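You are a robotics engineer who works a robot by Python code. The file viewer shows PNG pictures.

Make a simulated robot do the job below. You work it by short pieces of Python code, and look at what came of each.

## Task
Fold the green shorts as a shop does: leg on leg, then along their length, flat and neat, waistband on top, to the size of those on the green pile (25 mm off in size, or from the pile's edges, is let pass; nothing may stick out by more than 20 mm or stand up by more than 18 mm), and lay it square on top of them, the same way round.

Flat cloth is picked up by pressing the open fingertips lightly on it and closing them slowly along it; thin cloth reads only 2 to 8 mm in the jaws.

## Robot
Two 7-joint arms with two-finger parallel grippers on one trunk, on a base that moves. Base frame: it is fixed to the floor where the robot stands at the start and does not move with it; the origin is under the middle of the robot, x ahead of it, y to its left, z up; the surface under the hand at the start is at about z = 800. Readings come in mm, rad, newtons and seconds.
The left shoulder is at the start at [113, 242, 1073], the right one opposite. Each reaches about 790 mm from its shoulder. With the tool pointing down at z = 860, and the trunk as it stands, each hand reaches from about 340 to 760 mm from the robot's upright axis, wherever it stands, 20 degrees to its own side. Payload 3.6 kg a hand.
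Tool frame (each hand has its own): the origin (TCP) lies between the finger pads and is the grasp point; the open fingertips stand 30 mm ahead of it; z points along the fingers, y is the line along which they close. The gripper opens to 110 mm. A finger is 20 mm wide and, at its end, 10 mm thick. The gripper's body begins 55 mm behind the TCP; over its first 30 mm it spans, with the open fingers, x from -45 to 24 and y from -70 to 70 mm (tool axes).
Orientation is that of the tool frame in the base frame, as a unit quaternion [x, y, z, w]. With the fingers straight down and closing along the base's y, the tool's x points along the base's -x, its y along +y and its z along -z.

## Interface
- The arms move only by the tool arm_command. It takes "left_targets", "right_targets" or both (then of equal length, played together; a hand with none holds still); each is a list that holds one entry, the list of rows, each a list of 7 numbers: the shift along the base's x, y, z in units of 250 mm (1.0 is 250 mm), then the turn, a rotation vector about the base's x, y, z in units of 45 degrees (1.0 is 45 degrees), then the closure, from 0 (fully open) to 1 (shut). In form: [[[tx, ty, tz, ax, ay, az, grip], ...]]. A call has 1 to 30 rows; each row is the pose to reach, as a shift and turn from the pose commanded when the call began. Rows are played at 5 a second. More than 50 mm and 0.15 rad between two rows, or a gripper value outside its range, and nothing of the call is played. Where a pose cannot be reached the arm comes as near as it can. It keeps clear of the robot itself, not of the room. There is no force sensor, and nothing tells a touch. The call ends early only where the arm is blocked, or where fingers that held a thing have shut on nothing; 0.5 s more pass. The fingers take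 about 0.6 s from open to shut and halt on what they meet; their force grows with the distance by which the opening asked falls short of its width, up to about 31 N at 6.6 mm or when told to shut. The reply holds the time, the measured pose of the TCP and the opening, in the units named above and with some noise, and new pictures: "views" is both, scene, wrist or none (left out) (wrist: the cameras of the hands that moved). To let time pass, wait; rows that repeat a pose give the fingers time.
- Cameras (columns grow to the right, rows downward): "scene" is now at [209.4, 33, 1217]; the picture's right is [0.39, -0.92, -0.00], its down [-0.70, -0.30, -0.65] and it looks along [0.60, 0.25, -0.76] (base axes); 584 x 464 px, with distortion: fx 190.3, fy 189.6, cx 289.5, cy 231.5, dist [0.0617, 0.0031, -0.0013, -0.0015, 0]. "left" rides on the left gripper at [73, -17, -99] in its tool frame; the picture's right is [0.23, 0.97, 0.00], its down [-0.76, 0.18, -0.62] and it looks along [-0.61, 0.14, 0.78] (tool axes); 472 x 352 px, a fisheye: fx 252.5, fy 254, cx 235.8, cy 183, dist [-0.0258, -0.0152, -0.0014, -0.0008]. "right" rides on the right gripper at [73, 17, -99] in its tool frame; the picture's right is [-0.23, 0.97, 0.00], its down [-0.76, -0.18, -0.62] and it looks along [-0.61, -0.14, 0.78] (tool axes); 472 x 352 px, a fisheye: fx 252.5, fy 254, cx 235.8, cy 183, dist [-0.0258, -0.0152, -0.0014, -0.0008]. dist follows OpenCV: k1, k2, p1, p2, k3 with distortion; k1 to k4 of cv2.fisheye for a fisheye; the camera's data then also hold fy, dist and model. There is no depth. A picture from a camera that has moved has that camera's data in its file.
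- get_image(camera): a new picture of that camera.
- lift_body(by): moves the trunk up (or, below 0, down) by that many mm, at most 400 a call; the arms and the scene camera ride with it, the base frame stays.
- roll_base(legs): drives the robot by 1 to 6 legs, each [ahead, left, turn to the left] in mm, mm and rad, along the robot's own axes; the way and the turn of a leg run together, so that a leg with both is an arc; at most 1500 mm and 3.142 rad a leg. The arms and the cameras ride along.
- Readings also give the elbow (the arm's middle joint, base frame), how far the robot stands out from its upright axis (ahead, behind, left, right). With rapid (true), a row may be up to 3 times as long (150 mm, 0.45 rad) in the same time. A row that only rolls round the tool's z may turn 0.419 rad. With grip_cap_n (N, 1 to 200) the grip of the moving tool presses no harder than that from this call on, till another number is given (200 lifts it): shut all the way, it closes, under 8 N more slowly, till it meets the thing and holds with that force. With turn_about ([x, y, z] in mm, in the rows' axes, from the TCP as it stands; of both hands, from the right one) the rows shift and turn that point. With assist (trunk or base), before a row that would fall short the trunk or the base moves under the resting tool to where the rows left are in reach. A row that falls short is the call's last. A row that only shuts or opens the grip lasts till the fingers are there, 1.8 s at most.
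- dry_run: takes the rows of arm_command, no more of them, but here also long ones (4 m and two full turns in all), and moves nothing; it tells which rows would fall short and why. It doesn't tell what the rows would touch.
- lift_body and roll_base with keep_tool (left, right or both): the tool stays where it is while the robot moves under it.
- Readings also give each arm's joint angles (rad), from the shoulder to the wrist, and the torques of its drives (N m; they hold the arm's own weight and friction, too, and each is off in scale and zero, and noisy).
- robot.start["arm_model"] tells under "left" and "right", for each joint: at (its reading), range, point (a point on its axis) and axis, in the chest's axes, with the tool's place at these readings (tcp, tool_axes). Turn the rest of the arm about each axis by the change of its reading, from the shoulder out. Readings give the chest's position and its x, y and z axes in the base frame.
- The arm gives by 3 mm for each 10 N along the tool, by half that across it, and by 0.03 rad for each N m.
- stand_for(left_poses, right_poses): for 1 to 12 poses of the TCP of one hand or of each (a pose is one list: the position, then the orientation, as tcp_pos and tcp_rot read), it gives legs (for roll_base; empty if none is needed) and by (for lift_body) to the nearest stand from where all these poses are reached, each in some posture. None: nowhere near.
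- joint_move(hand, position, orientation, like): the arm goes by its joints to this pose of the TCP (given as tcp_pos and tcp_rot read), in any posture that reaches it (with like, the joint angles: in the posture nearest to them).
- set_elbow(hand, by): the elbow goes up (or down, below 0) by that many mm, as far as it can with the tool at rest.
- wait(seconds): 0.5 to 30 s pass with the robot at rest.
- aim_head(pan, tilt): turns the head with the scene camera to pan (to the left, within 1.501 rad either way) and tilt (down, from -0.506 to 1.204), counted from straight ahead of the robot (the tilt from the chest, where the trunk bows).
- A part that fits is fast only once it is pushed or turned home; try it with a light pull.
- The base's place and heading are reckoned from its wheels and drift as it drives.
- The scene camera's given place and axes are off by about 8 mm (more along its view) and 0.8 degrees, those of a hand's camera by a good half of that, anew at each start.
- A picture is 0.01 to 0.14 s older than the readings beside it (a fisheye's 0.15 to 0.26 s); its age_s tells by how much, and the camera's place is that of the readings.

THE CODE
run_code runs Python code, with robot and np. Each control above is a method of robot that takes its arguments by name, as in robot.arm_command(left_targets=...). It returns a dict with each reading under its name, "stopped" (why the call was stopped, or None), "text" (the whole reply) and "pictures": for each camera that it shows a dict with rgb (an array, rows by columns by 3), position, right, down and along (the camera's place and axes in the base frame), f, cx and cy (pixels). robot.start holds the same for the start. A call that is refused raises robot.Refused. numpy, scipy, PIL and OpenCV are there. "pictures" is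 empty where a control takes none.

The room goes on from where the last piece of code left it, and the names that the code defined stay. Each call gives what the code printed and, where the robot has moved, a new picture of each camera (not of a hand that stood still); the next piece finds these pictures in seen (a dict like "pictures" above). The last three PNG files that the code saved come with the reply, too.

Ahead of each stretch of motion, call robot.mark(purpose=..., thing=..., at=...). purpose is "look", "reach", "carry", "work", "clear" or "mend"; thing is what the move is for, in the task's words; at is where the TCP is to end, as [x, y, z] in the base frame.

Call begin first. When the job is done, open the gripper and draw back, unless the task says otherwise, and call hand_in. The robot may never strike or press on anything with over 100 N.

Request:
begin()

```text
The code runs in /workdir/runs/start0.
clock: 0.0
left_tcp_pos: [431.6, 336.1, 1080.4]
left_tcp_rot: [0.004, 1.0, 0.001, 0.0]
left_gripper_width: 110.0
left_joint angles: [0.138, 2.351, 0.337, 1.95, 2.862, -1.703, 1.018]
left_joint torques: [9.79, 8.52, 4.39, -5.97, 0.02, -0.07, -0.05]
left_elbow: [168.9, 457.0, 1295.1]
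right_tcp_pos: [414.9, -29.3, 1059.5]
right_tcp_rot: [0.003, 1.0, 0.004, -0.002]
right_gripper_width: 110.0
right_joint angles: [2.372, 0.335, -1.578, 1.852, -1.662, 1.932, -2.241]
right_joint torques: [11.71, 0.39, 5.22, -3.34, 0.12, -0.13, 0.02]
right_elbow: [375.1, -317.0, 1228.8]
trunk travel left (down, up): [-192.0, 571.0]
robot x, y, heading: [-1.4, -1.0, -0.0]
stands out: [490.0, 270.0, 540.0, 370.0]
chest position: [94.6, 0.1, 1078.4]
chest axes: [[0.9651, 0.0, -0.2617], [0.0, 1.0, -0.0001], [0.2617, 0.0001, 0.9651]]
head pan, tilt: [0.4, 0.862]
at 0 s; pictures: scene, right, left
```

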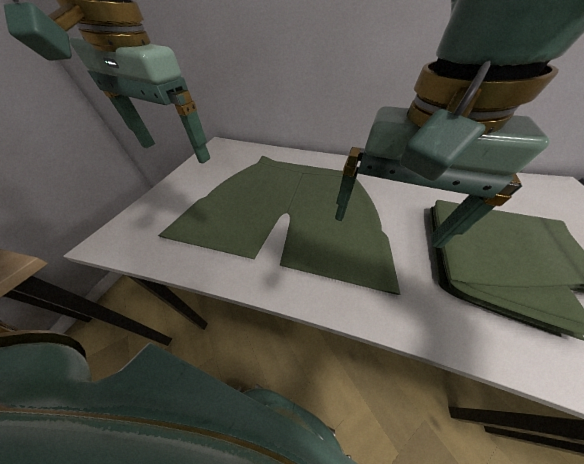

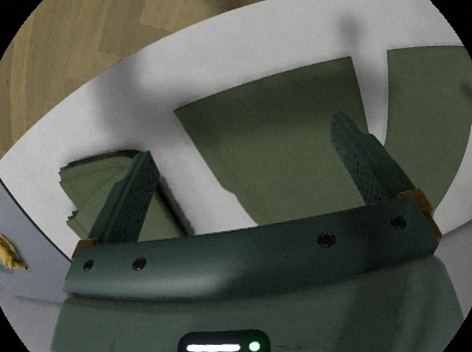

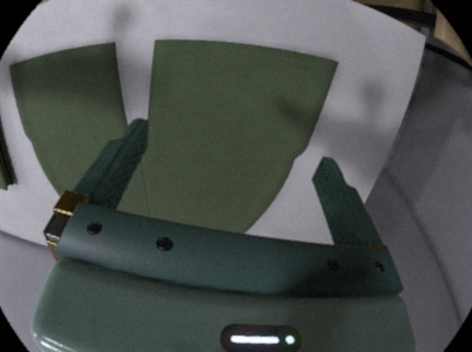

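```python
import cv2, json
from PIL import Image
s=robot.start
print(s.keys())
for k,v in s['pictures'].items():
    print(k,{kk:vv for kk,vv in v.items() if kk!='rgb'})
print(json.dumps(s['arm_model'],default=str))
print([m for m in dir(robot) if not m.startswith('_')])
def save(name,rgb,sc=2,box=None):
    im=Image.fromarray(rgb)
    if box: im=im.crop(box)
    im=im.resize((int(im.width*sc),int(im.height*sc)),Image.BICUBIC); im.save(name)
save('s.png',s['pictures']['scene']['rgb'],2.5)
```

```text
dict_keys(['stopped', 'text', 'clock', 'left_tcp_pos', 'left_tcp_rot', 'left_gripper_width', 'left_joint angles', 'left_joint torques', 'left_elbow', 'right_tcp_pos', 'right_tcp_rot', 'right_gripper_width', 'right_joint angles', 'right_joint torques', 'right_elbow', 'trunk travel left (down, up)', 'robot x, y, heading', 'stands out', 'chest position', 'chest axes', 'head pan, tilt', 'pictures', 'arm_model'])
scene {'position': array([ 209.4,   33. , 1217. ]), 'right': array([ 3.892e-01, -9.212e-01, -1.000e-04]), 'down': array([-0.7003, -0.2958, -0.6497]), 'along': array([ 0.5985,  0.2529, -0.7602]), 'f': 190.3, 'cx': 289.5, 'cy': 231.5, 'fy': 189.6, 'dist': array([ 0.0617,  0.0031, -0.0013, -0.0015,  0.    ]), 'model': 'radial', 'age_s': 0.11}
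right {'position': array([ 342.9,  -12.4, 1157.9]), 'right': array([0.2347, 0.9721, 0.0049]), 'down': array([ 0.763 , -0.1873,  0.6187]), 'along': array([ 0.6022, -0.1416, -0.7857]), 'f': 252.5, 'cx': 235.8, 'cy': 183.0, 'fy': 254.0, 'dist': array([-0.0258, -0.0152, -0.0014, -0.0008]), 'model': 'fisheye', 'age_s': 0.2}
left {'position': array([ 357.3,  319.5, 1180. ]), 'right': array([-0.2188,  0.9758,  0.0014]), 'down': array([0.7647, 0.1705, 0.6215]), 'along': array([ 0.6062,  0.1371, -0.7834]), 'f': 252.5, 'cx': 235.8, 'cy': 183.0, 'fy': 254.0, 'dist': array([-0.0258, -0.0152, -0.0014, -0.0008]), 'model': 'fisheye', 'age_s': 0.19}
{"left": {"at": [0.1384, 2.35131, 0.3365, 1.94953, 2.86199, -1.70327, 1.01683], "range": [[-1.15192, 2.96706], [-0.40143, 2.56563], [-2.56563, 2.56563], [0.03491, 2.51327], [-2.86234, 2.86234], [-2.86234, 2.86234], [-3.00197, 3.00197]], "point": [[19.3, 173.5, 0.2], [19.3, 241.6, 0.2], [10.2, 308.1, 65.4], [15.2, 456.5, 228.2], [102.9, 429.1, 258.3], [274.1, 335.4, 273.9], [288.5, 335.5, 220.9]], "axis": [[0.0, -1.0, -0.0001], [0.9904, 0.0, 0.1386], [0.0975, -0.7105, -0.6969], [0.4199, 0.6643, -0.6184], [-0.8744, 0.4786, -0.0797], [-0.8449, -0.4507, 0.288], [-0.2619, -0.0021, 0.9651]], "slides": [false, false, false, false, false, false, false], "tcp": [323.9, 335.8, 90.6], "tool_axes": [[-0.9651, 0.0079, -0.2618], [0.0071, 1.0, 0.0041], [0.2619, 0.0021, -0.9651]]}, "right": {"at": [2.37173, 0.33545, -1.57865, 1.85127, -1.66103, 1.93173, -2.241], "range": [[-1.15192, 2.96706], [-0.40143, 2.56563], [-2.56563, 2.56563], [0.03491, 2.51327], [-2.86234, 2.86234], [-2.86234, 2.86234], [-3.00197, 3.00197]], "point": [[19.3, -173.8, 0.1], [19.3, -241.8, 0.1], [80.8, -272.7, 63.6], [231.1, -317.1, 218.5], [255.4, -226.7, 242.5], [264.0, -31.1, 249.2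], [278.3, -30.7, 196.1]], "axis": [[0.0, -1.0, -0.0001], [0.7184, 0.0001, -0.6957], [0.6569, -0.3293, 0.6783], [-0.7166, 0.0073, 0.6975], [0.0436, 0.9985, 0.0344], [-0.5227, 0.5463, -0.6545], [0.2598, 0.0072, -0.9656]], "slides": [false, false, false, false, false, false, false], "tcp": [313.3, -29.7, 65.8], "tool_axes": [[-0.9657, 0.0071, -0.2597], [0.005, 1.0, 0.0088], [0.2598, 0.0072, -0.9656]]}}
['Refused', 'start']
at 0 s; pictures: s.png
```

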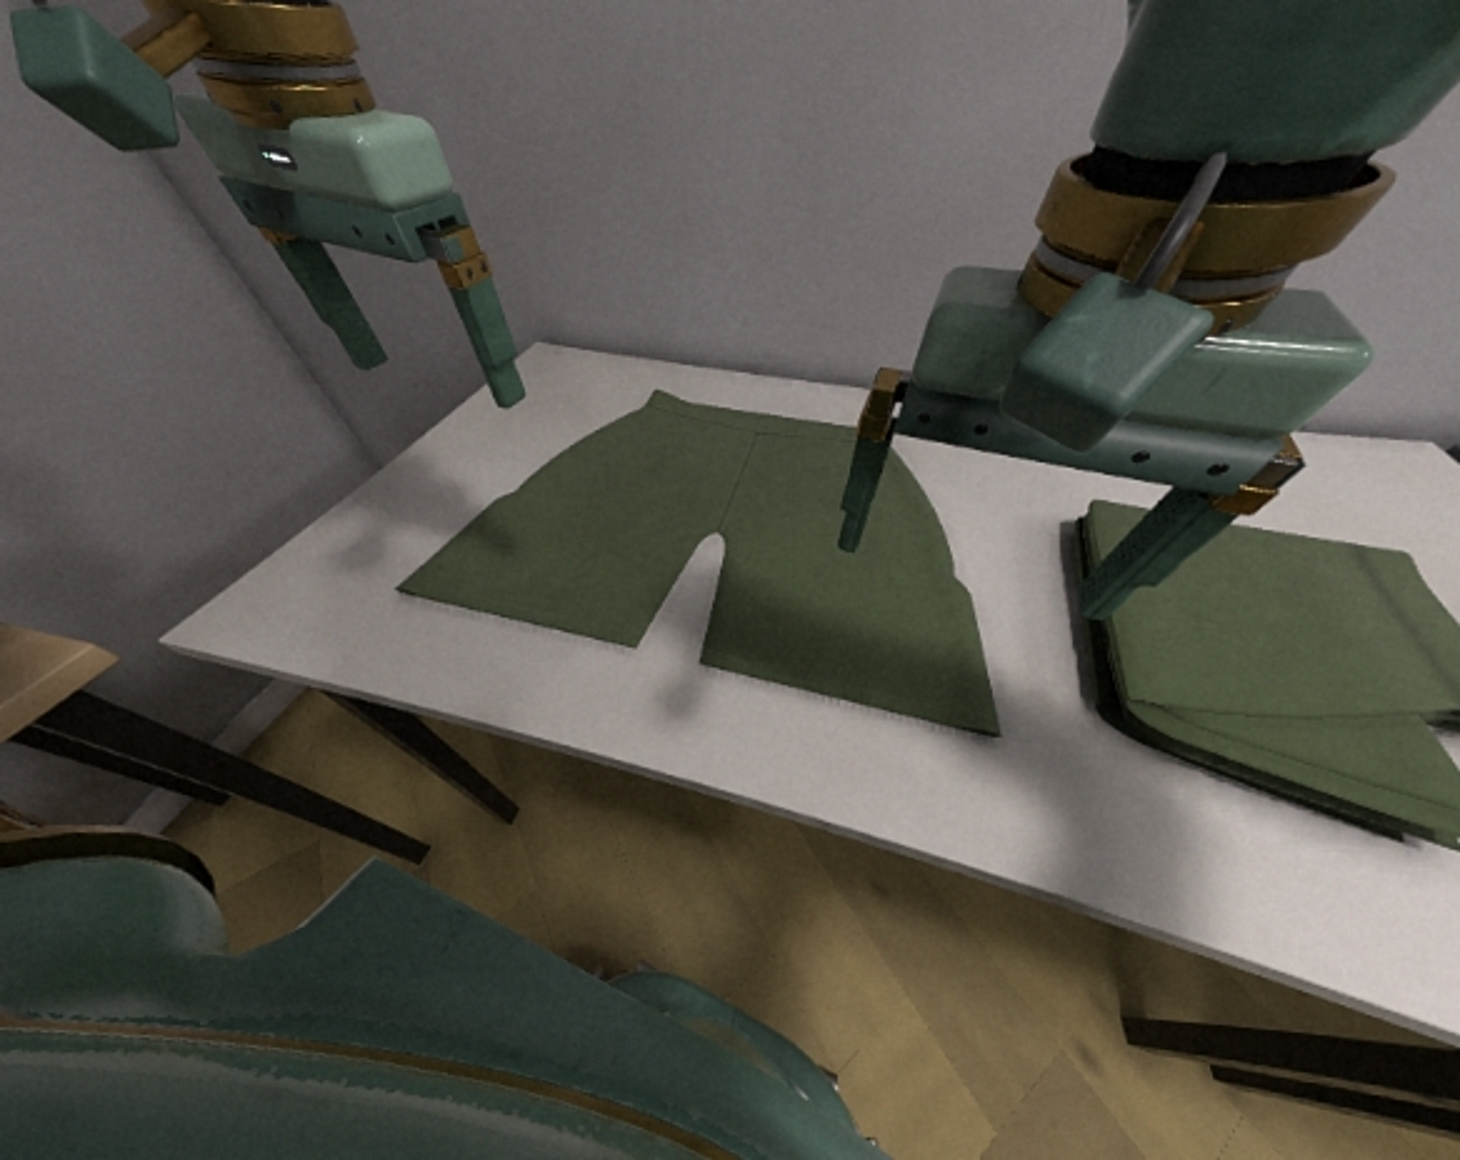

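```python
def proj(cam,P):
    P=np.asarray(P,float); d=P-cam['position']
    X=d@cam['right'];Y=d@cam['down'];Z=d@cam['along']
    k=cam['dist']
    if cam['model']=='fisheye':
        r=np.hypot(X,Y); th=np.arctan2(r,Z)
        td=th*(1+k[0]*th**2+k[1]*th**4+k[2]*th**6+k[3]*th**8)
        sc=td/np.maximum(r,1e-9); u=X*sc; v=Y*sc
        bad=th>1.35
    else:
        Zs=np.maximum(Z,1e-6);x=X/Zs;y=Y/Zs;r2=x*x+y*y
        f=1+k[0]*r2+k[1]*r2**2+k[4]*r2**3
        u=x*f+2*k[2]*x*y+k[3]*(r2+2*x*x); v=y*f+k[2]*(r2+2*y*y)+2*k[3]*x*y
        bad=Z<=1
    uv=np.stack([cam['f']*u+cam['cx'],cam['fy']*v+cam['cy']],-1)
    uv[bad]=-1000
    return uv
def ray(cam,uv):
    K=np.array([[cam['f'],0,cam['cx']],[0,cam['fy'],cam['cy']],[0,0,1]])
    p=np.array(uv,float).reshape(-1,1,2)
    if cam['model']=='fisheye': n=cv2.fisheye.undistortPoints(p,K,np.array(cam['dist']))
    else: n=cv2.undistortPointsIter(p,K,np.array(cam['dist']),None,None,(3,100,1e-9)) if hasattr(cv2,'undistortPointsIter') else cv2.undistortPoints(p,K,np.array(cam['dist']))
    n=n.reshape(-1,2)
    d=n[:,:1]*cam['right']+n[:,1:]*cam['down']+cam['along']
    return d/np.linalg.norm(d,axis=1,keepdims=True)
def hit(cam,uv,z=800):
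    d=ray(cam,uv); t=(z-cam['position'][2])/d[:,2]
    return cam['position']+d*t[:,None]
def tri(cams,uvs):
    A=np.zeros((3,3));b=np.zeros(3);L=[]
    for c,uv in zip(cams,uvs):
        d=ray(c,[uv])[0];M=np.eye(3)-np.outer(d,d);A+=M;b+=M@c['position'];L.append((M,c['position']))
    p=np.linalg.solve(A,b); return p,[np.linalg.norm(M@(p-o)) for M,o in L]
def ortho(cam,name=None,z=800,xr=(250,1000),yr=(-650,750),sc=1.0,grid=True,gain=1.4,step=100,pts=None):
    xs=xr[1]-np.arange(int((xr[1]-xr[0])*sc))/sc; ys=yr[1]-np.arange(int((yr[1]-yr[0])*sc))/sc
    X,Y=np.meshgrid(xs,ys,indexing='ij'); P=np.stack([X,Y,np.full_like(X,z)],-1)
    uv=proj(cam,P).astype(np.float32)
    im=cv2.remap(cam['rgb'],uv[...,0],uv[...,1],cv2.INTER_CUBIC)
    im=np.clip(im.astype(float)*gain,0,255).astype(np.uint8)
    if grid:
        o=im.copy()
        for x in range(int(np.ceil(xr[0]/step)*step),xr[1],step):
            r=int((xr[1]-x)*sc);cv2.line(o,(0,r),(im.shape[1],r),(255,255,0),1);cv2.putText(im,str(x),(2,r-3),0,0.45,(255,0,0),1);cv2.putText(o,str(x),(2,r-3),0,0.45,(255,0,0),1)
        for y in range(int(np.ceil(yr[0]/step)*step),yr[1],step):
            c=int((yr[1]-y)*sc);cv2.line(o,(c,0),(c,im.shape[0]),(255,255,0),1);cv2.putText(im,str(y),(c+2,12),0,0.45,(255,0,0),1);cv2.putText(o,str(y),(c+2,12),0,0.45,(255,0,0),1)
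        im=cv2.addWeighted(im,0.75,o,0.25,0)
    if pts is not None:
        for p in pts: cv2.circle(im,(int((yr[1]-p[1])*sc),int((xr[1]-p[0])*sc)),3,(255,0,255),-1)
    if name: Image.fromarray(im).save(name)
    return im
S0=s['pictures']
ortho(S0['scene'],'o0.png')
robot.mark(purpose='look',thing='green pile',at=[414.9,-29.3,1059.5])
r=robot.aim_head(pan=-0.55,tilt=0.862)
S1=r['pictures']['scene']
save('s.png',S1['rgb'],2.5)
ortho(S1,'o1.png')
```

```text
at 2 s; pictures: scene, o0.png, s.png, o1.png
```

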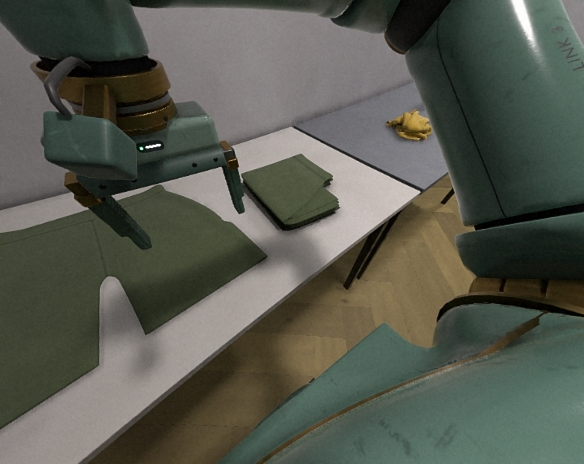

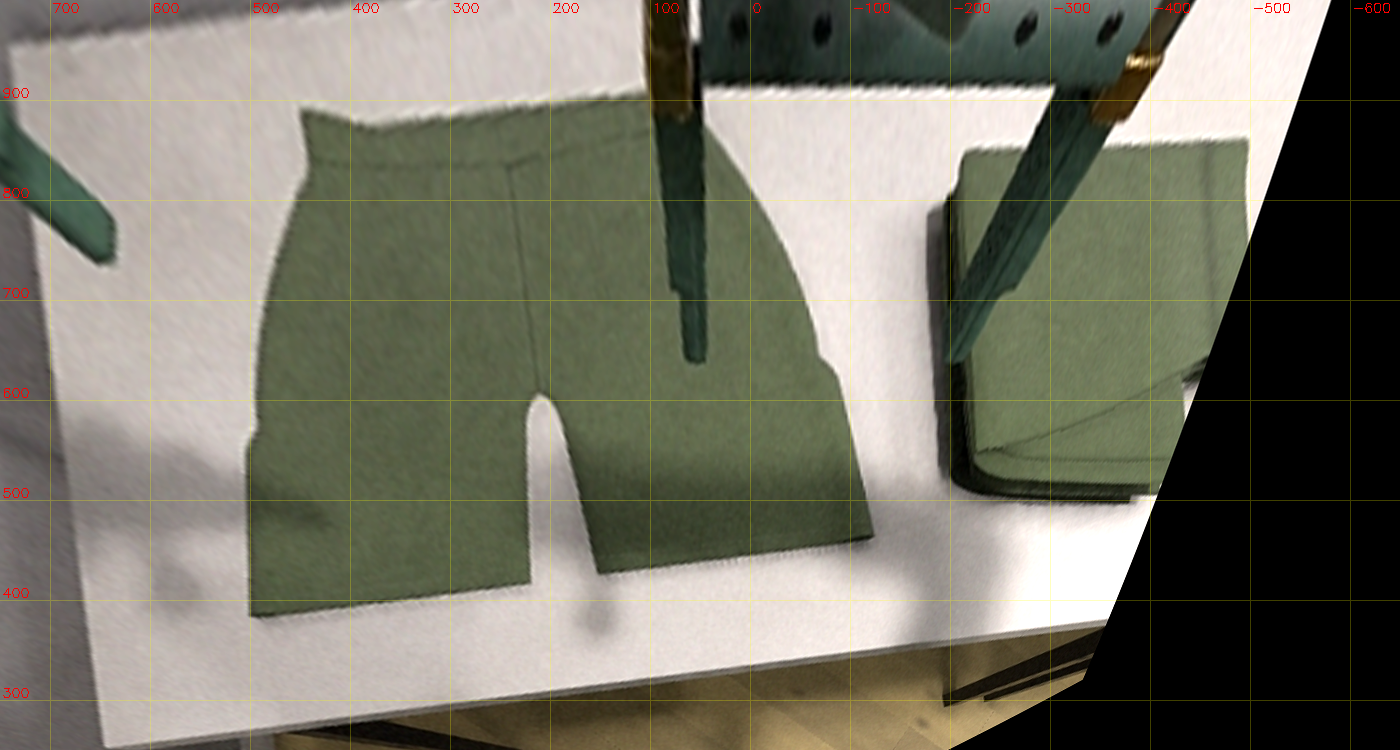

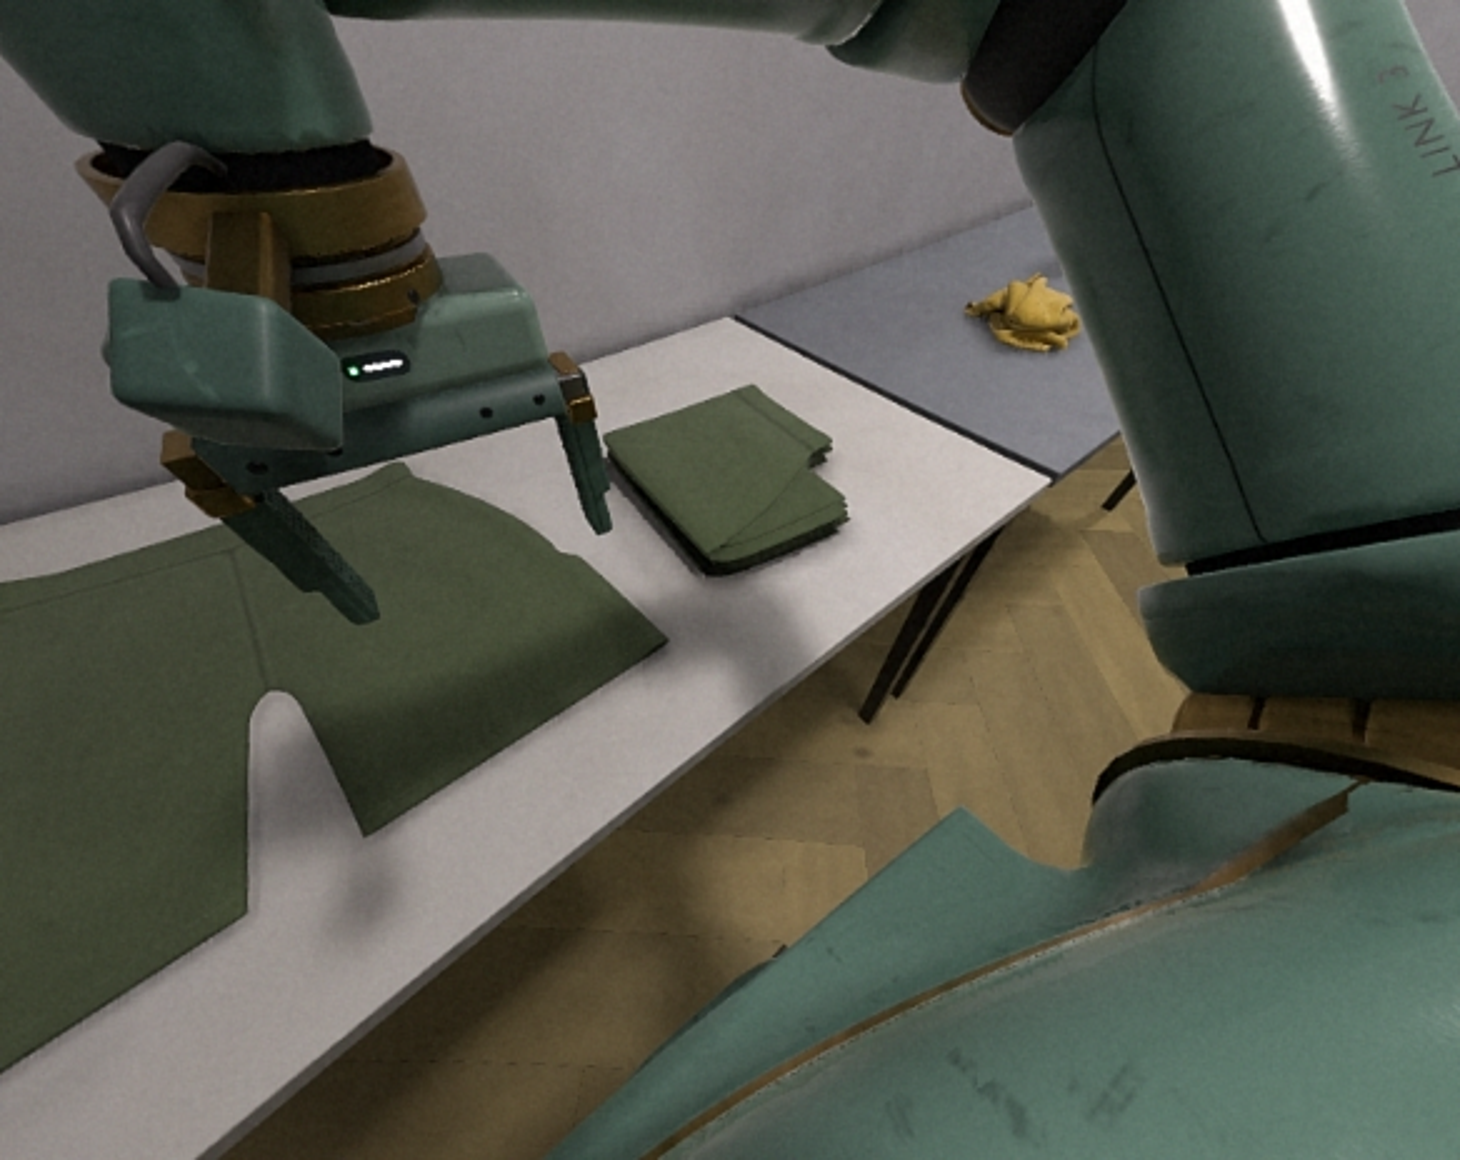

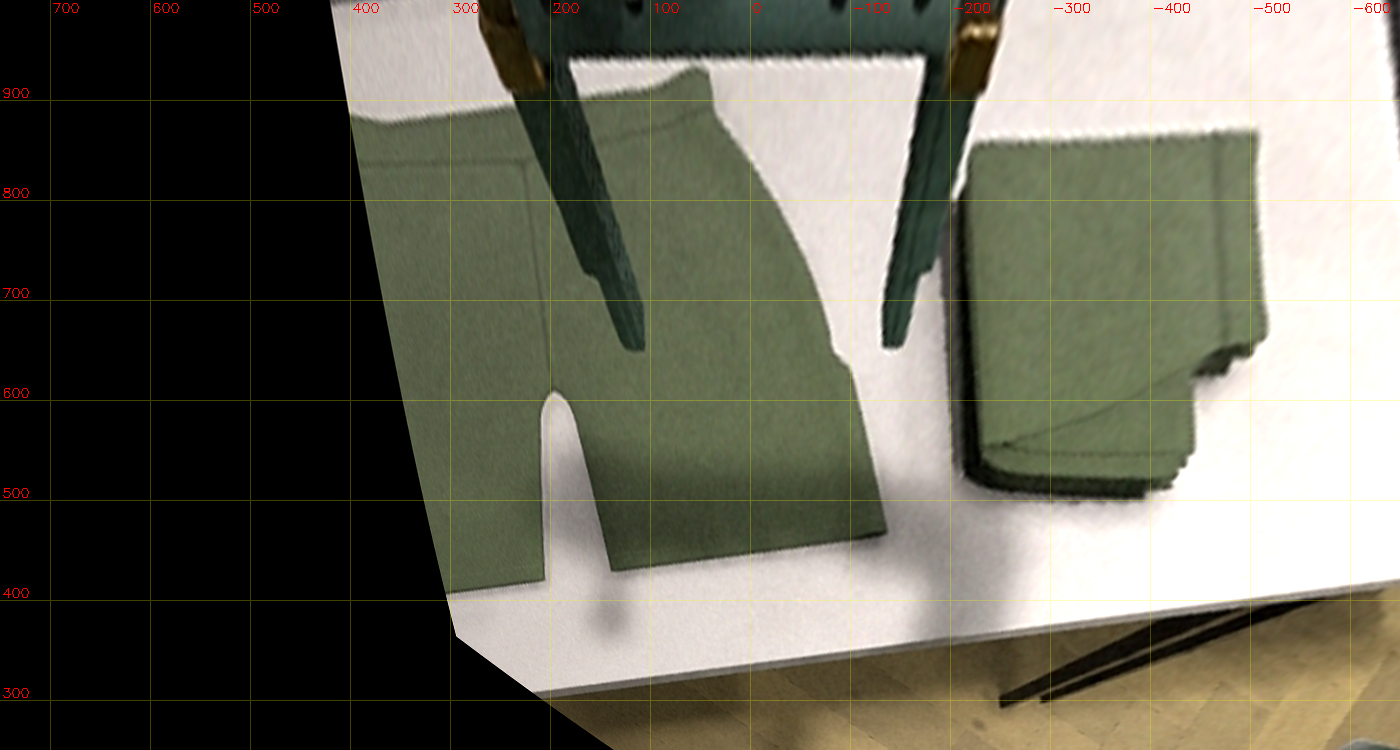

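```python
def avg(camera,n=8):
    L=[robot.get_image(camera=camera) for _ in range(n)]
    L=[(l['pictures'][camera] if 'pictures' in l else l) for l in L]
    c=dict(L[-1]); c['rgb']=np.mean([l['rgb'].astype(float) for l in L],0).round().astype(np.uint8); c['f32']=np.mean([l['rgb'].astype(np.float32) for l in L],0)
    return c
S1=avg('scene',10); R1=avg('right',8); L1=avg('left',8)
def crop(cam,name,box,sc=8,gain=2.0,grid=10):
    a=cam.get('f32',cam['rgb'].astype(np.float32))[box[1]:box[3],box[0]:box[2]]
    a=cv2.resize(a,None,fx=sc,fy=sc,interpolation=cv2.INTER_CUBIC)
    a=np.clip(a*gain,0,255).astype(np.uint8)
    if grid:
        for u in range(int(np.ceil(box[0]/grid)*grid),box[2],grid):
            c=int((u-box[0]+0.5)*sc);cv2.line(a,(c,0),(c,8),(255,0,0),1);cv2.putText(a,str(u),(c-10,20),0,0.4,(255,0,0),1)
        for v in range(int(np.ceil(box[1]/grid)*grid),box[3],grid):
            c=int((v-box[1]+0.5)*sc);cv2.line(a,(0,c),(8,c),(255,0,0),1);cv2.putText(a,str(v),(10,c+4),0,0.4,(255,0,0),1)
    Image.fromarray(a).save(name)
crop(S1,'a.png',(230,140,360,245),10)
crop(S0['scene'],'b.png',(415,185,584,350),7)
crop(R1,'c.png',(40,130,220,260),7)
print({k:v for k,v in S1.items() if k not in('rgb','f32')})
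```

```text
{'position': array([ 203.7,  -43.8, 1217. ]), 'right': array([-5.206e-01, -8.538e-01,  4.000e-04]), 'down': array([-0.6491,  0.3955, -0.6498]), 'along': array([ 0.5547, -0.3386, -0.7601]), 'f': 190.3, 'cx': 289.5, 'cy': 231.5, 'fy': 189.6, 'dist': array([ 0.0617,  0.0031, -0.0013, -0.0015,  0.    ]), 'model': 'radial', 'age_s': 0.134}
at 2 s; pictures: a.png, b.png, c.png
```

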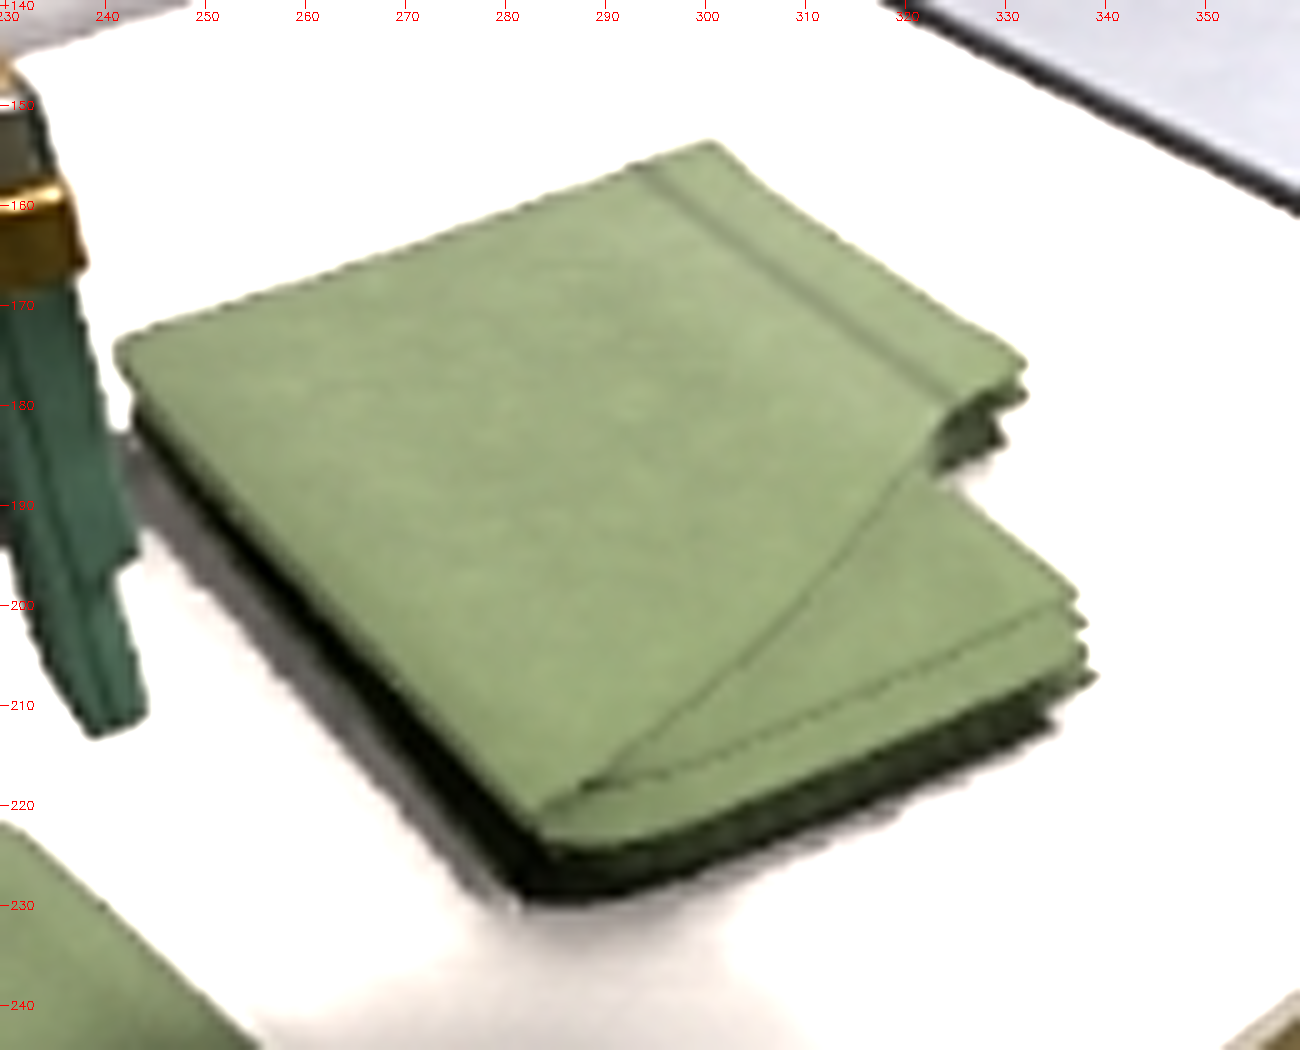

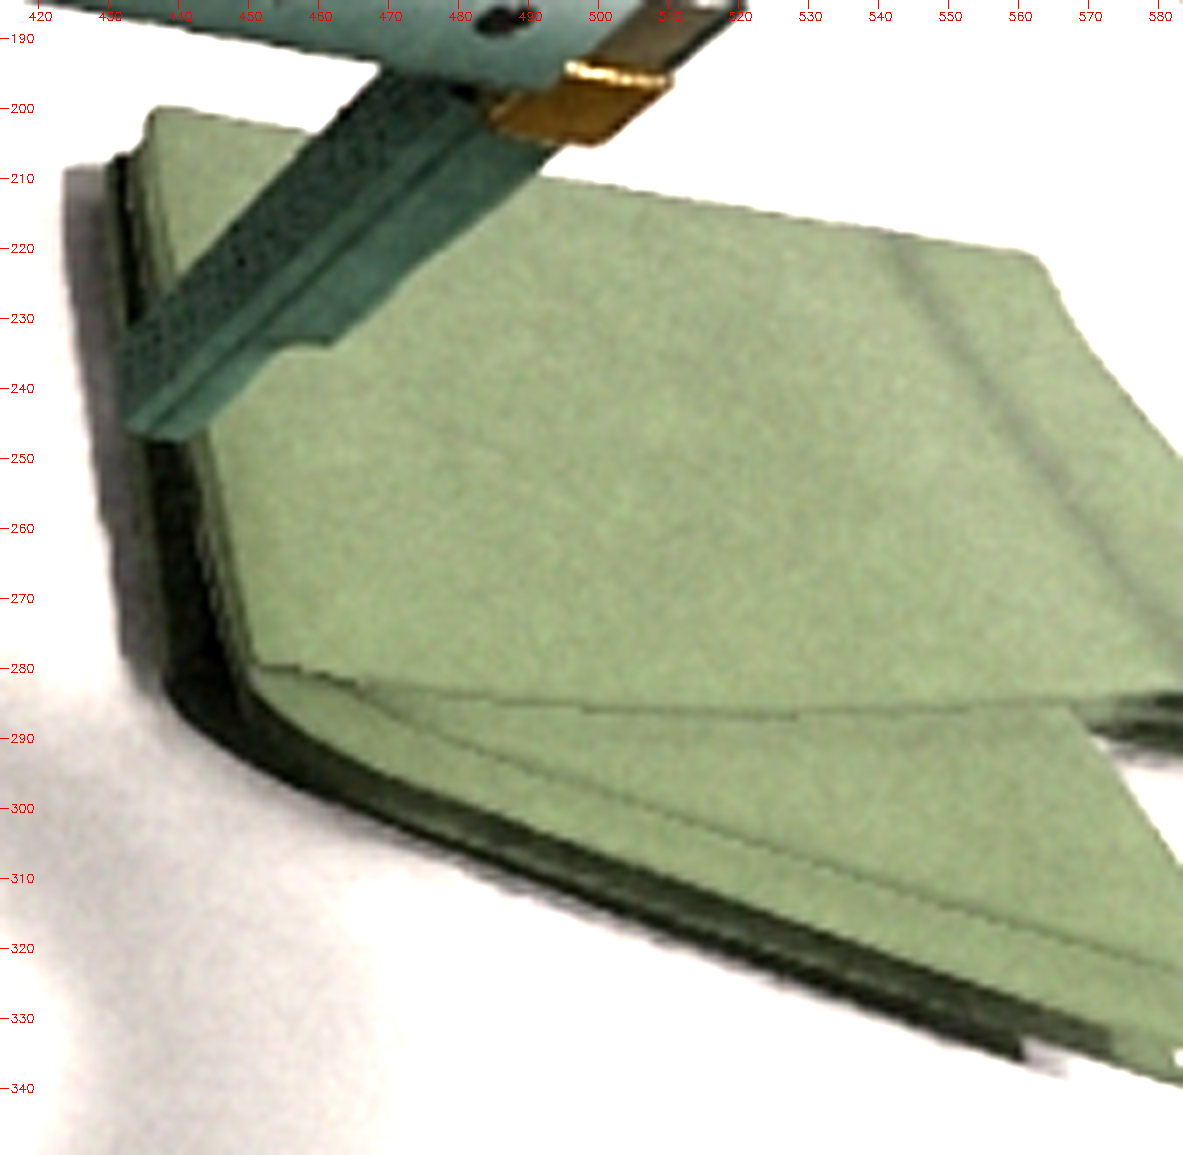

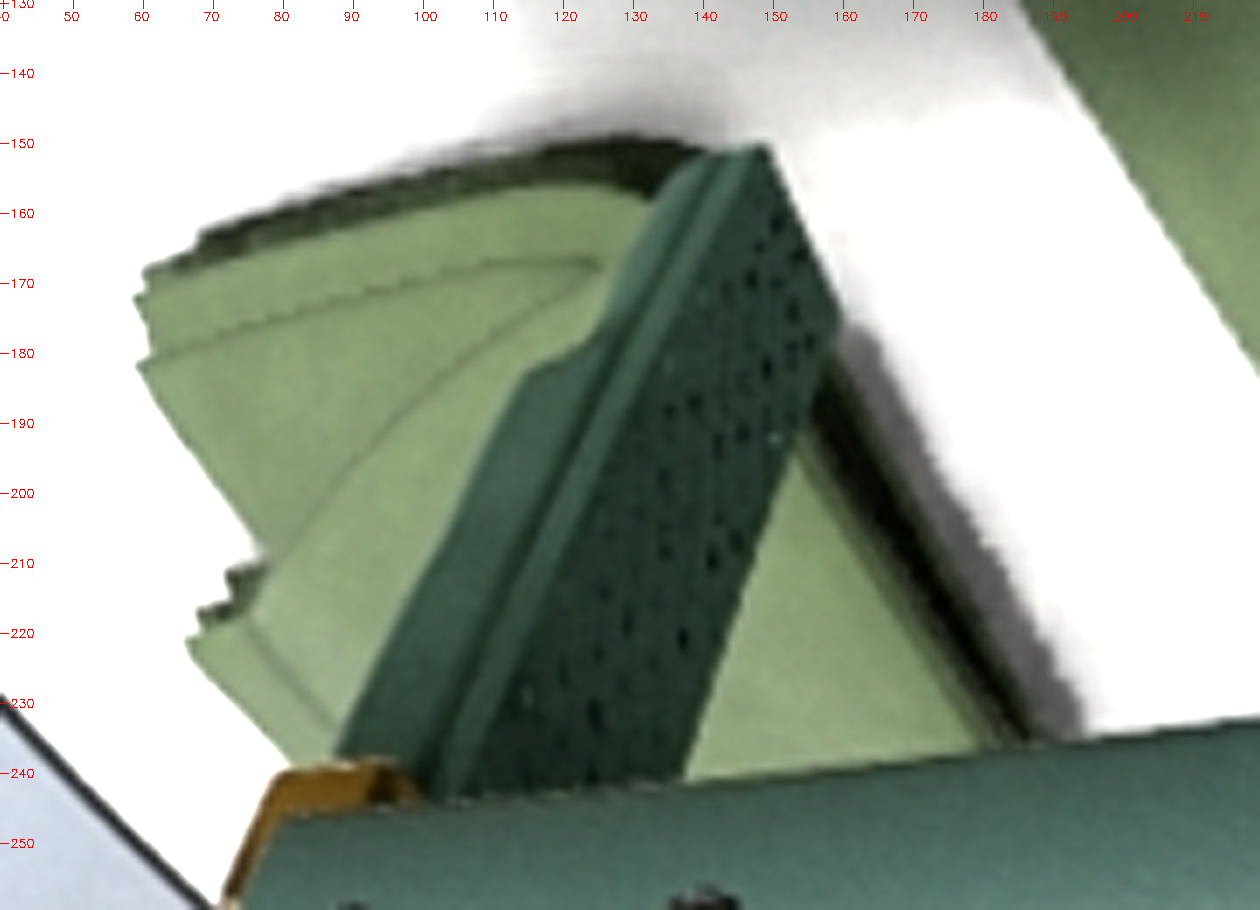

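```python
crop(S0['scene'],'a.png',(50,125,420,310),4,gain=1.5)
crop(S1,'b.png',(60,165,290,385),6,gain=1.5)
a=ortho(L1,None,xr=(250,800),yr=(-300,750),gain=1.2);b=ortho(R1,None,xr=(250,800),yr=(-550,500),gain=1.2)
Image.fromarray(np.vstack([a,b])).save('c.png')
```

```text
at 2 s; pictures: a.png, b.png, c.png
```

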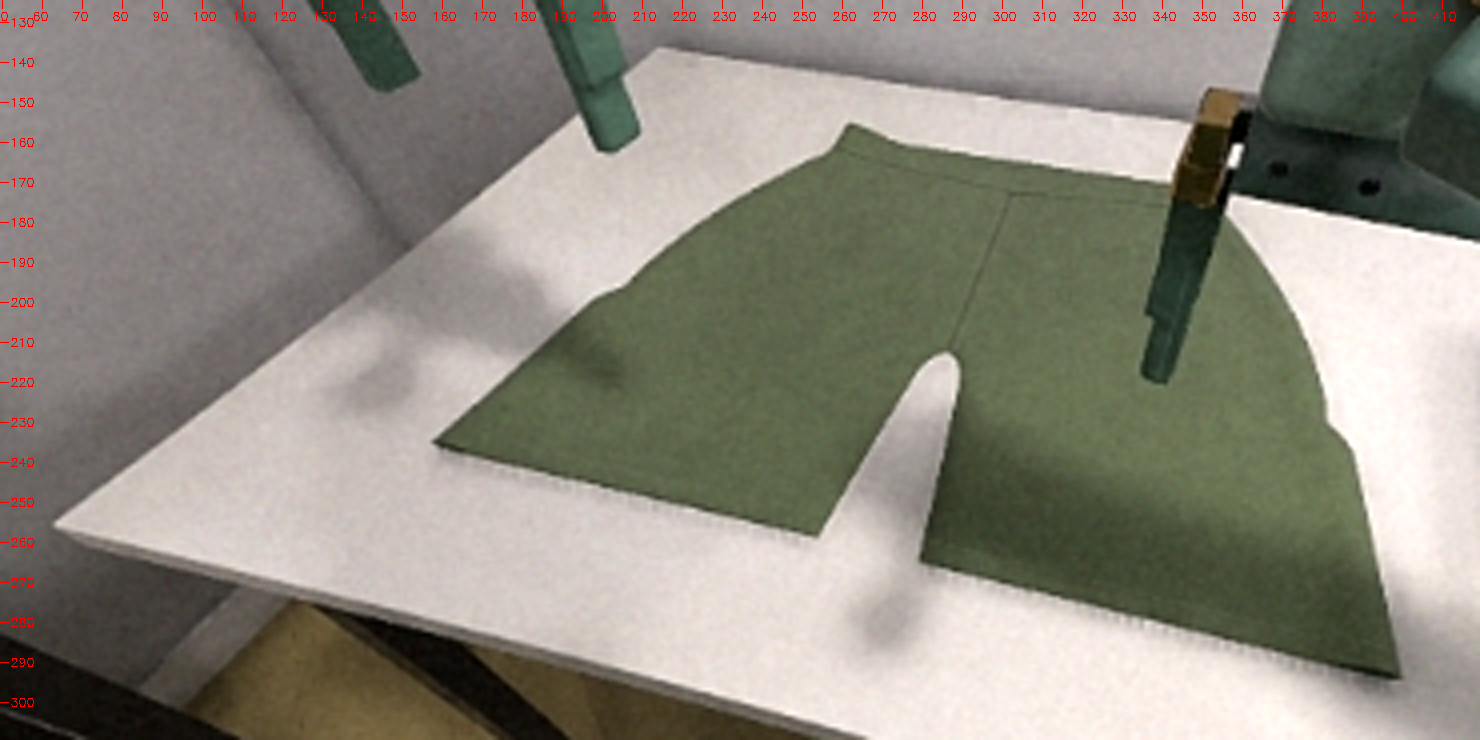

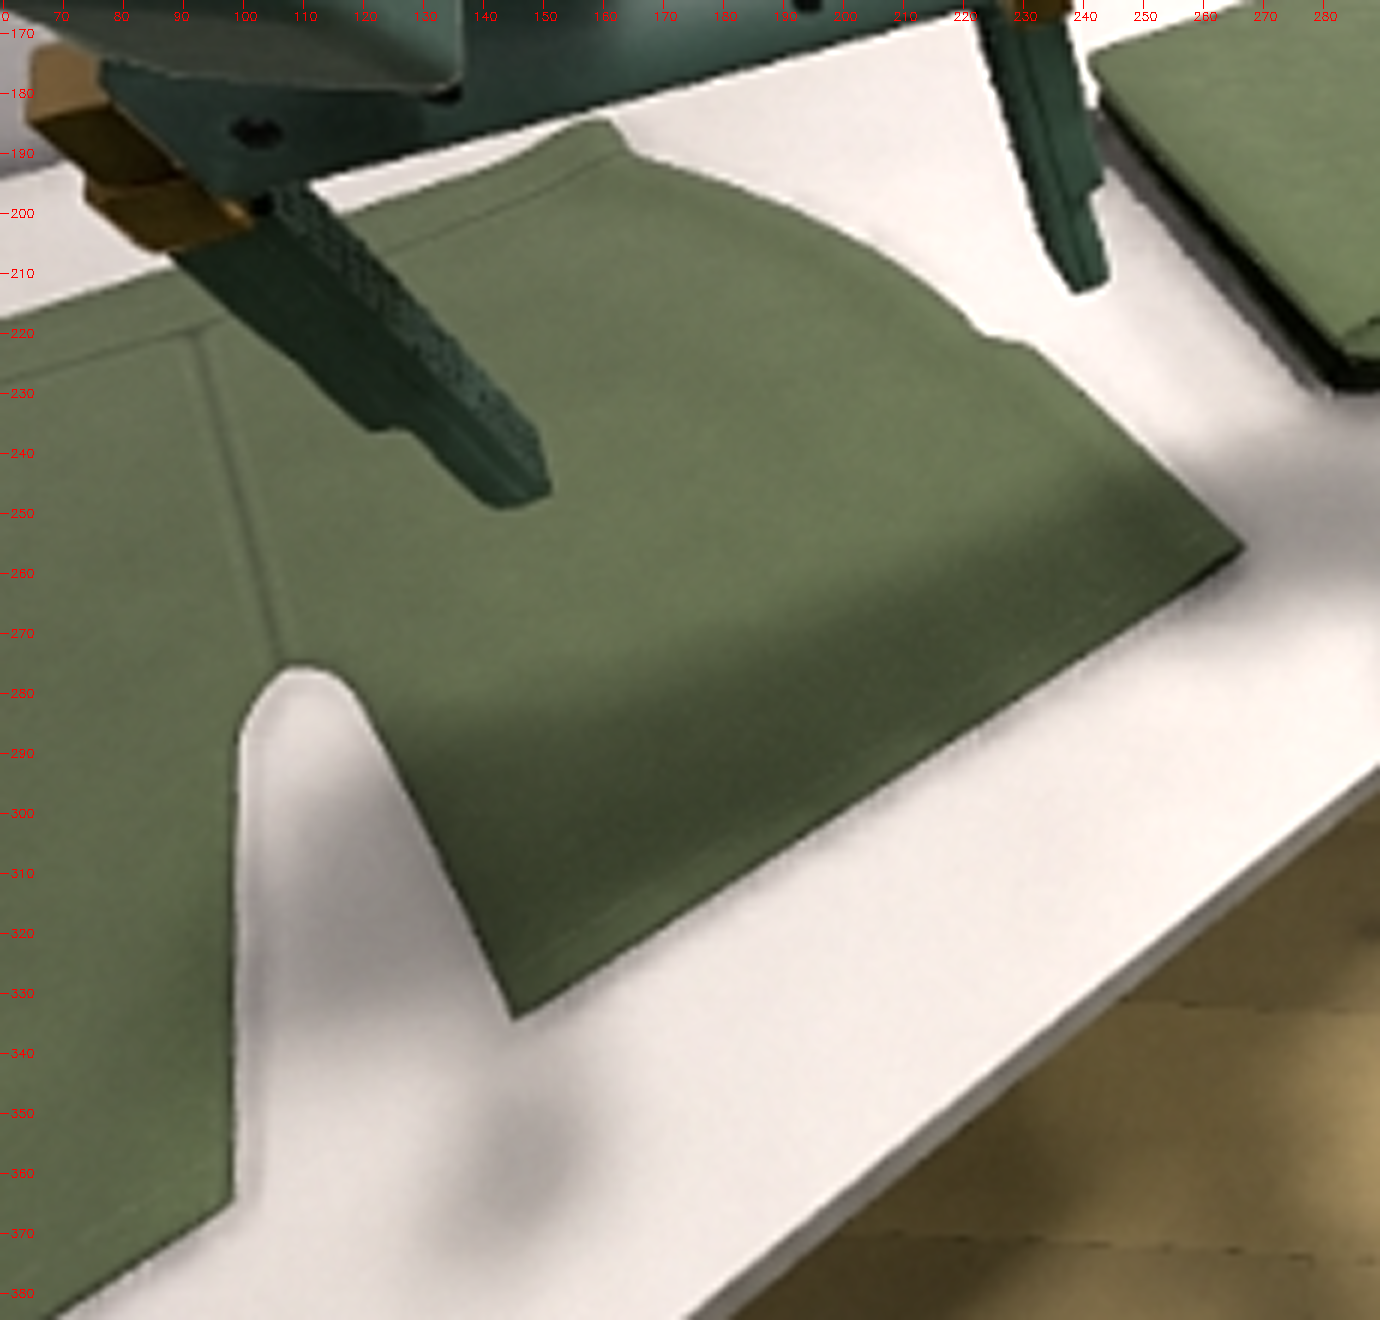

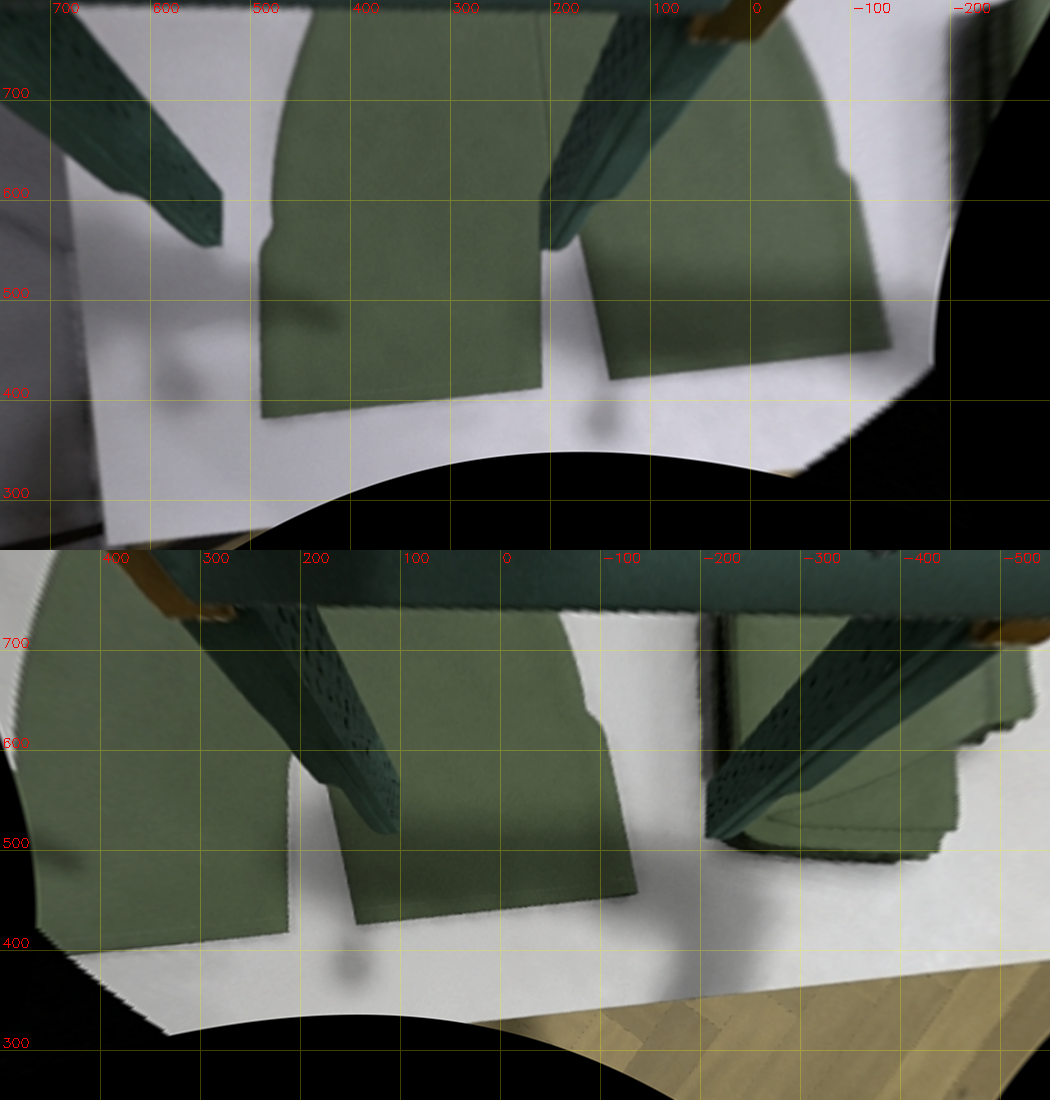

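```python
from scipy.spatial.transform import Rotation as Rot
from scipy.optimize import least_squares
def o2p(cam,px,py,xr1,yr1,z=800): return proj(cam,np.array([[xr1-py,yr1-px,z]]))[0]
def c2p(px,py,box,sc): return np.array([px/sc+box[0]-0.5,py/sc+box[1]-0.5])
bA=(50,125);bB=(60,165);bP=(230,140);bQ=(415,185);bR=(40,130)
obs={ 'hLo':{'S0':c2p(432,443,bA,4),'L':o2p(L1,262,418,800,750)},
 'hLi':{'S0':c2p(819,537,bA,4),'S1':c2p(234,1201,bB,6),'L':o2p(L1,542,387,800,750),'R':o2p(R1,289,932-550,800,500)},
 'hRi':{'S0':c2p(920,561,bA,4),'S1':c2p(514,1021,bB,6),'L':o2p(L1,610,380,800,750),'R':o2p(R1,357,924-550,800,500)},
 'hRo':{'S0':c2p(1402,678,bA,4),'S1':c2p(1247,547,bB,6),'L':o2p(L1,892,348,800,750),'R':o2p(R1,638,893-550,800,500)},
 'nR':{'S0':c2p(1327,422,bA,4),'S1':c2p(982,333,bB,6),'L':o2p(L1,838,162,800,750),'R':o2p(R1,586,709-550,800,500)},
 'nL':{'S0':c2p(625,287,bA,4),'L':o2p(L1,273,226,800,750)},
 'cr':{'S0':c2p(949,351,bA,4),'S1':c2p(283,668,bB,6)},
 'wc':{'S0':c2p(1011,192,bA,4),'S1':c2p(195,332,bB,6)},
 'tb':{'S0':c2p(52,525,bA,4),'L':o2p(L1,107,545,800,750)}}
free={'pB':{'S1':c2p(1078,594,bP,10),'R':c2p(135,364,bR,7)},
      'pW':{'S1':c2p(1028,364,bP,10),'R':c2p(185,645,bR,7)},
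      'pN':{'S1':c2p(590,783,bP,10),'R':c2p(597,263,bR,7),'S0':c2p(355,682,bQ,7)},
      'pF':{'S1':c2p(712,139,bP,10),'S0':c2p(1038,255,bQ,7)},
      'pC':{'S1':c2p(116,343,bP,10),'S0':c2p(153,106,bQ,7)}}
CAM={'S0':S0['scene'],'S1':S1,'L':L1,'R':R1}
def corr(cam,p):
    R=np.stack([cam['right'],cam['down'],cam['along']],1); c=dict(cam)
    c['position']=cam['position']+R@p[:3]; R2=R@Rot.from_rotvec(p[3:6]).as_matrix()
    c['right'],c['down'],c['along']=R2.T; return c
def toolpt(r,h,p): return np.array(r[h+'_tcp_pos'])+Rot.from_quat(r[h+'_tcp_rot']).apply(p)
tips=[('S0',toolpt(s,'right',[0,60,30]),c2p(1156,379,bA,4)),('S0',toolpt(s,'right',[0,-60,30]),c2p(158,433,bQ,7)),
      ('S1',toolpt(s,'right',[0,60,30]),c2p(515,498,bB,6)),('S1',toolpt(s,'right',[0,-60,30]),c2p(1088,286,bB,6)),
      ('S0',toolpt(s,'left',[0,60,30]),c2p(395,80,bA,4)),('S0',toolpt(s,'left',[0,-60,30]),c2p(617,143,bA,4))]
names=list(obs);fn=list(free)
def cams(x): return {'S0':corr(CAM['S0'],x[:6]),'S1':corr(CAM['S1'],x[:6]),'L':corr(CAM['L'],x[6:12]),'R':corr(CAM['R'],x[12:18])}
def res(x):
    C=cams(x);o=[]
    for i,n in enumerate(names):
        P=np.array([[x[19+2*i],x[20+2*i],x[18]+(0 if n=='tb' else 3)]])
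        for k,uv in obs[n].items(): o+=list((proj(C[k],P)[0]-uv)/0.6)
    j=19+2*len(names)
    for i,n in enumerate(fn):
        P=x[j+3*i:j+3*i+3][None]
        for k,uv in free[n].items(): o+=list((proj(C[k],P)[0]-uv)/0.7)
    for k,P,uv in tips: o+=list((proj(C[k],P[None])[0]-uv)/2.0)
    o+=list(x[:3]/np.array([5,5,8]))+list(x[3:6]/0.01)+list(x[6:9]/4)+list(x[9:12]/0.007)+list(x[12:15]/4)+list(x[15:18]/0.007)+[(x[18]-800)/10]
    return np.array(o)
x0=np.r_[np.zeros(18),800,np.concatenate([hit(CAM['S0'],[obs[n]['S0']])[0][:2] for n in names]),np.concatenate([hit(S1,[free[n]['S1']],825)[0] for n in fn])]
f=least_squares(res,x0,x_scale='jac');X=f.x
np.set_printoptions(precision=3,suppress=True,linewidth=150)
print(X[:6],X[6:12],X[12:18],X[18]);print(np.round(f.fun,1))
for i,n in enumerate(names):print(n,X[19+2*i:21+2*i])
j=19+2*len(names)
for i,n in enumerate(fn):print(n,X[j+3*i:j+3*i+3])
cov=np.linalg.inv(f.jac.T@f.jac);print(np.sqrt(np.diag(cov)))
CAL={'scene':X[:6],'left':X[6:12],'right':X[12:18]};C=cams(X)
a=ortho(C['S0'],None,z=X[18]+3,gain=1.3);b=ortho(C['S1'],None,z=X[18]+3,gain=1.3)
Image.fromarray((a//2+b//2)).save('a.png')
```

```text
[  4.302  -3.947 -13.842  -0.012   0.008   0.007] [ 4.153  4.853 -1.555 -0.002  0.007 -0.006] [-1.027  2.095 -3.082 -0.003  0.004 -0.008] 795.9888098863332
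[ 0.9  0.9  0.6  0.2  0.2 -0.3 -0.1  0.3 -0.2  0.1 -0.1 -0.   0.  -0.1 -0.   0.1 -0.1  0.6 -0.1 -0.5  0.   1.  -0.2  0.2  0.1  0.5  0.3  0.3  0.9
 -0.2 -0.4  0.4 -0.5 -0.5  0.5  0.2  0.8 -0.8  0.4 -0.5  0.4 -0.3 -0.1  0.3  1.3  0.2 -0.6  0.4 -0.1 -0.1 -0.1  0.   0.  -0.   0.  -0.   0.  -0.6
  0.2 -0.4  0.  -0.4 -0.8  0.4 -0.9  0.4 -0.2 -0.8 -0.1  0.5 -0.  -0.1 -0.   0.1  1.3 -1.4 -0.8 -2.  -0.  -1.7 -1.6 -0.8 -0.1  1.2  0.2  1.2  0.9
 -0.8 -1.7 -1.2  0.8  0.7  1.   1.2 -0.4 -0.3  1.  -0.8 -0.3  0.5 -0.8 -0.4  0.5 -1.1 -0.4]
hLo [383.318 496.975]
hLi [417.364 212.389]
hRi [425.552 143.778]
hRo [ 460.425 -140.593]
nR [647.044 -85.98 ]
nL [577.859 487.155]
cr [610.86 200.71]
wc [839.262 227.854]
tb [252.424 654.934]
pB [ 507.912 -416.174  836.851]
pW [ 612.596 -483.64   837.376]
pN [ 513.299 -240.031  845.022]
pF [ 795.442 -471.998  841.492]
pC [ 823.463 -223.982  816.039]
[ 1.518  1.566  1.263  0.003  0.004  0.002  2.752  2.425  2.308  0.006  0.004  0.003  2.322  2.287  2.118  0.005  0.005  0.004  4.051  2.721  4.789
  2.593  2.179  2.631  1.681  2.964  1.806  4.81   1.91   4.644  5.     4.598  2.573  7.214  3.416  2.364  6.267  6.343  9.419  8.736 10.007 12.816
 10.208  5.784  5.051  7.52  29.763 23.815 19.329 29.356 10.69  19.262]
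at 2 s; pictures: a.png
```

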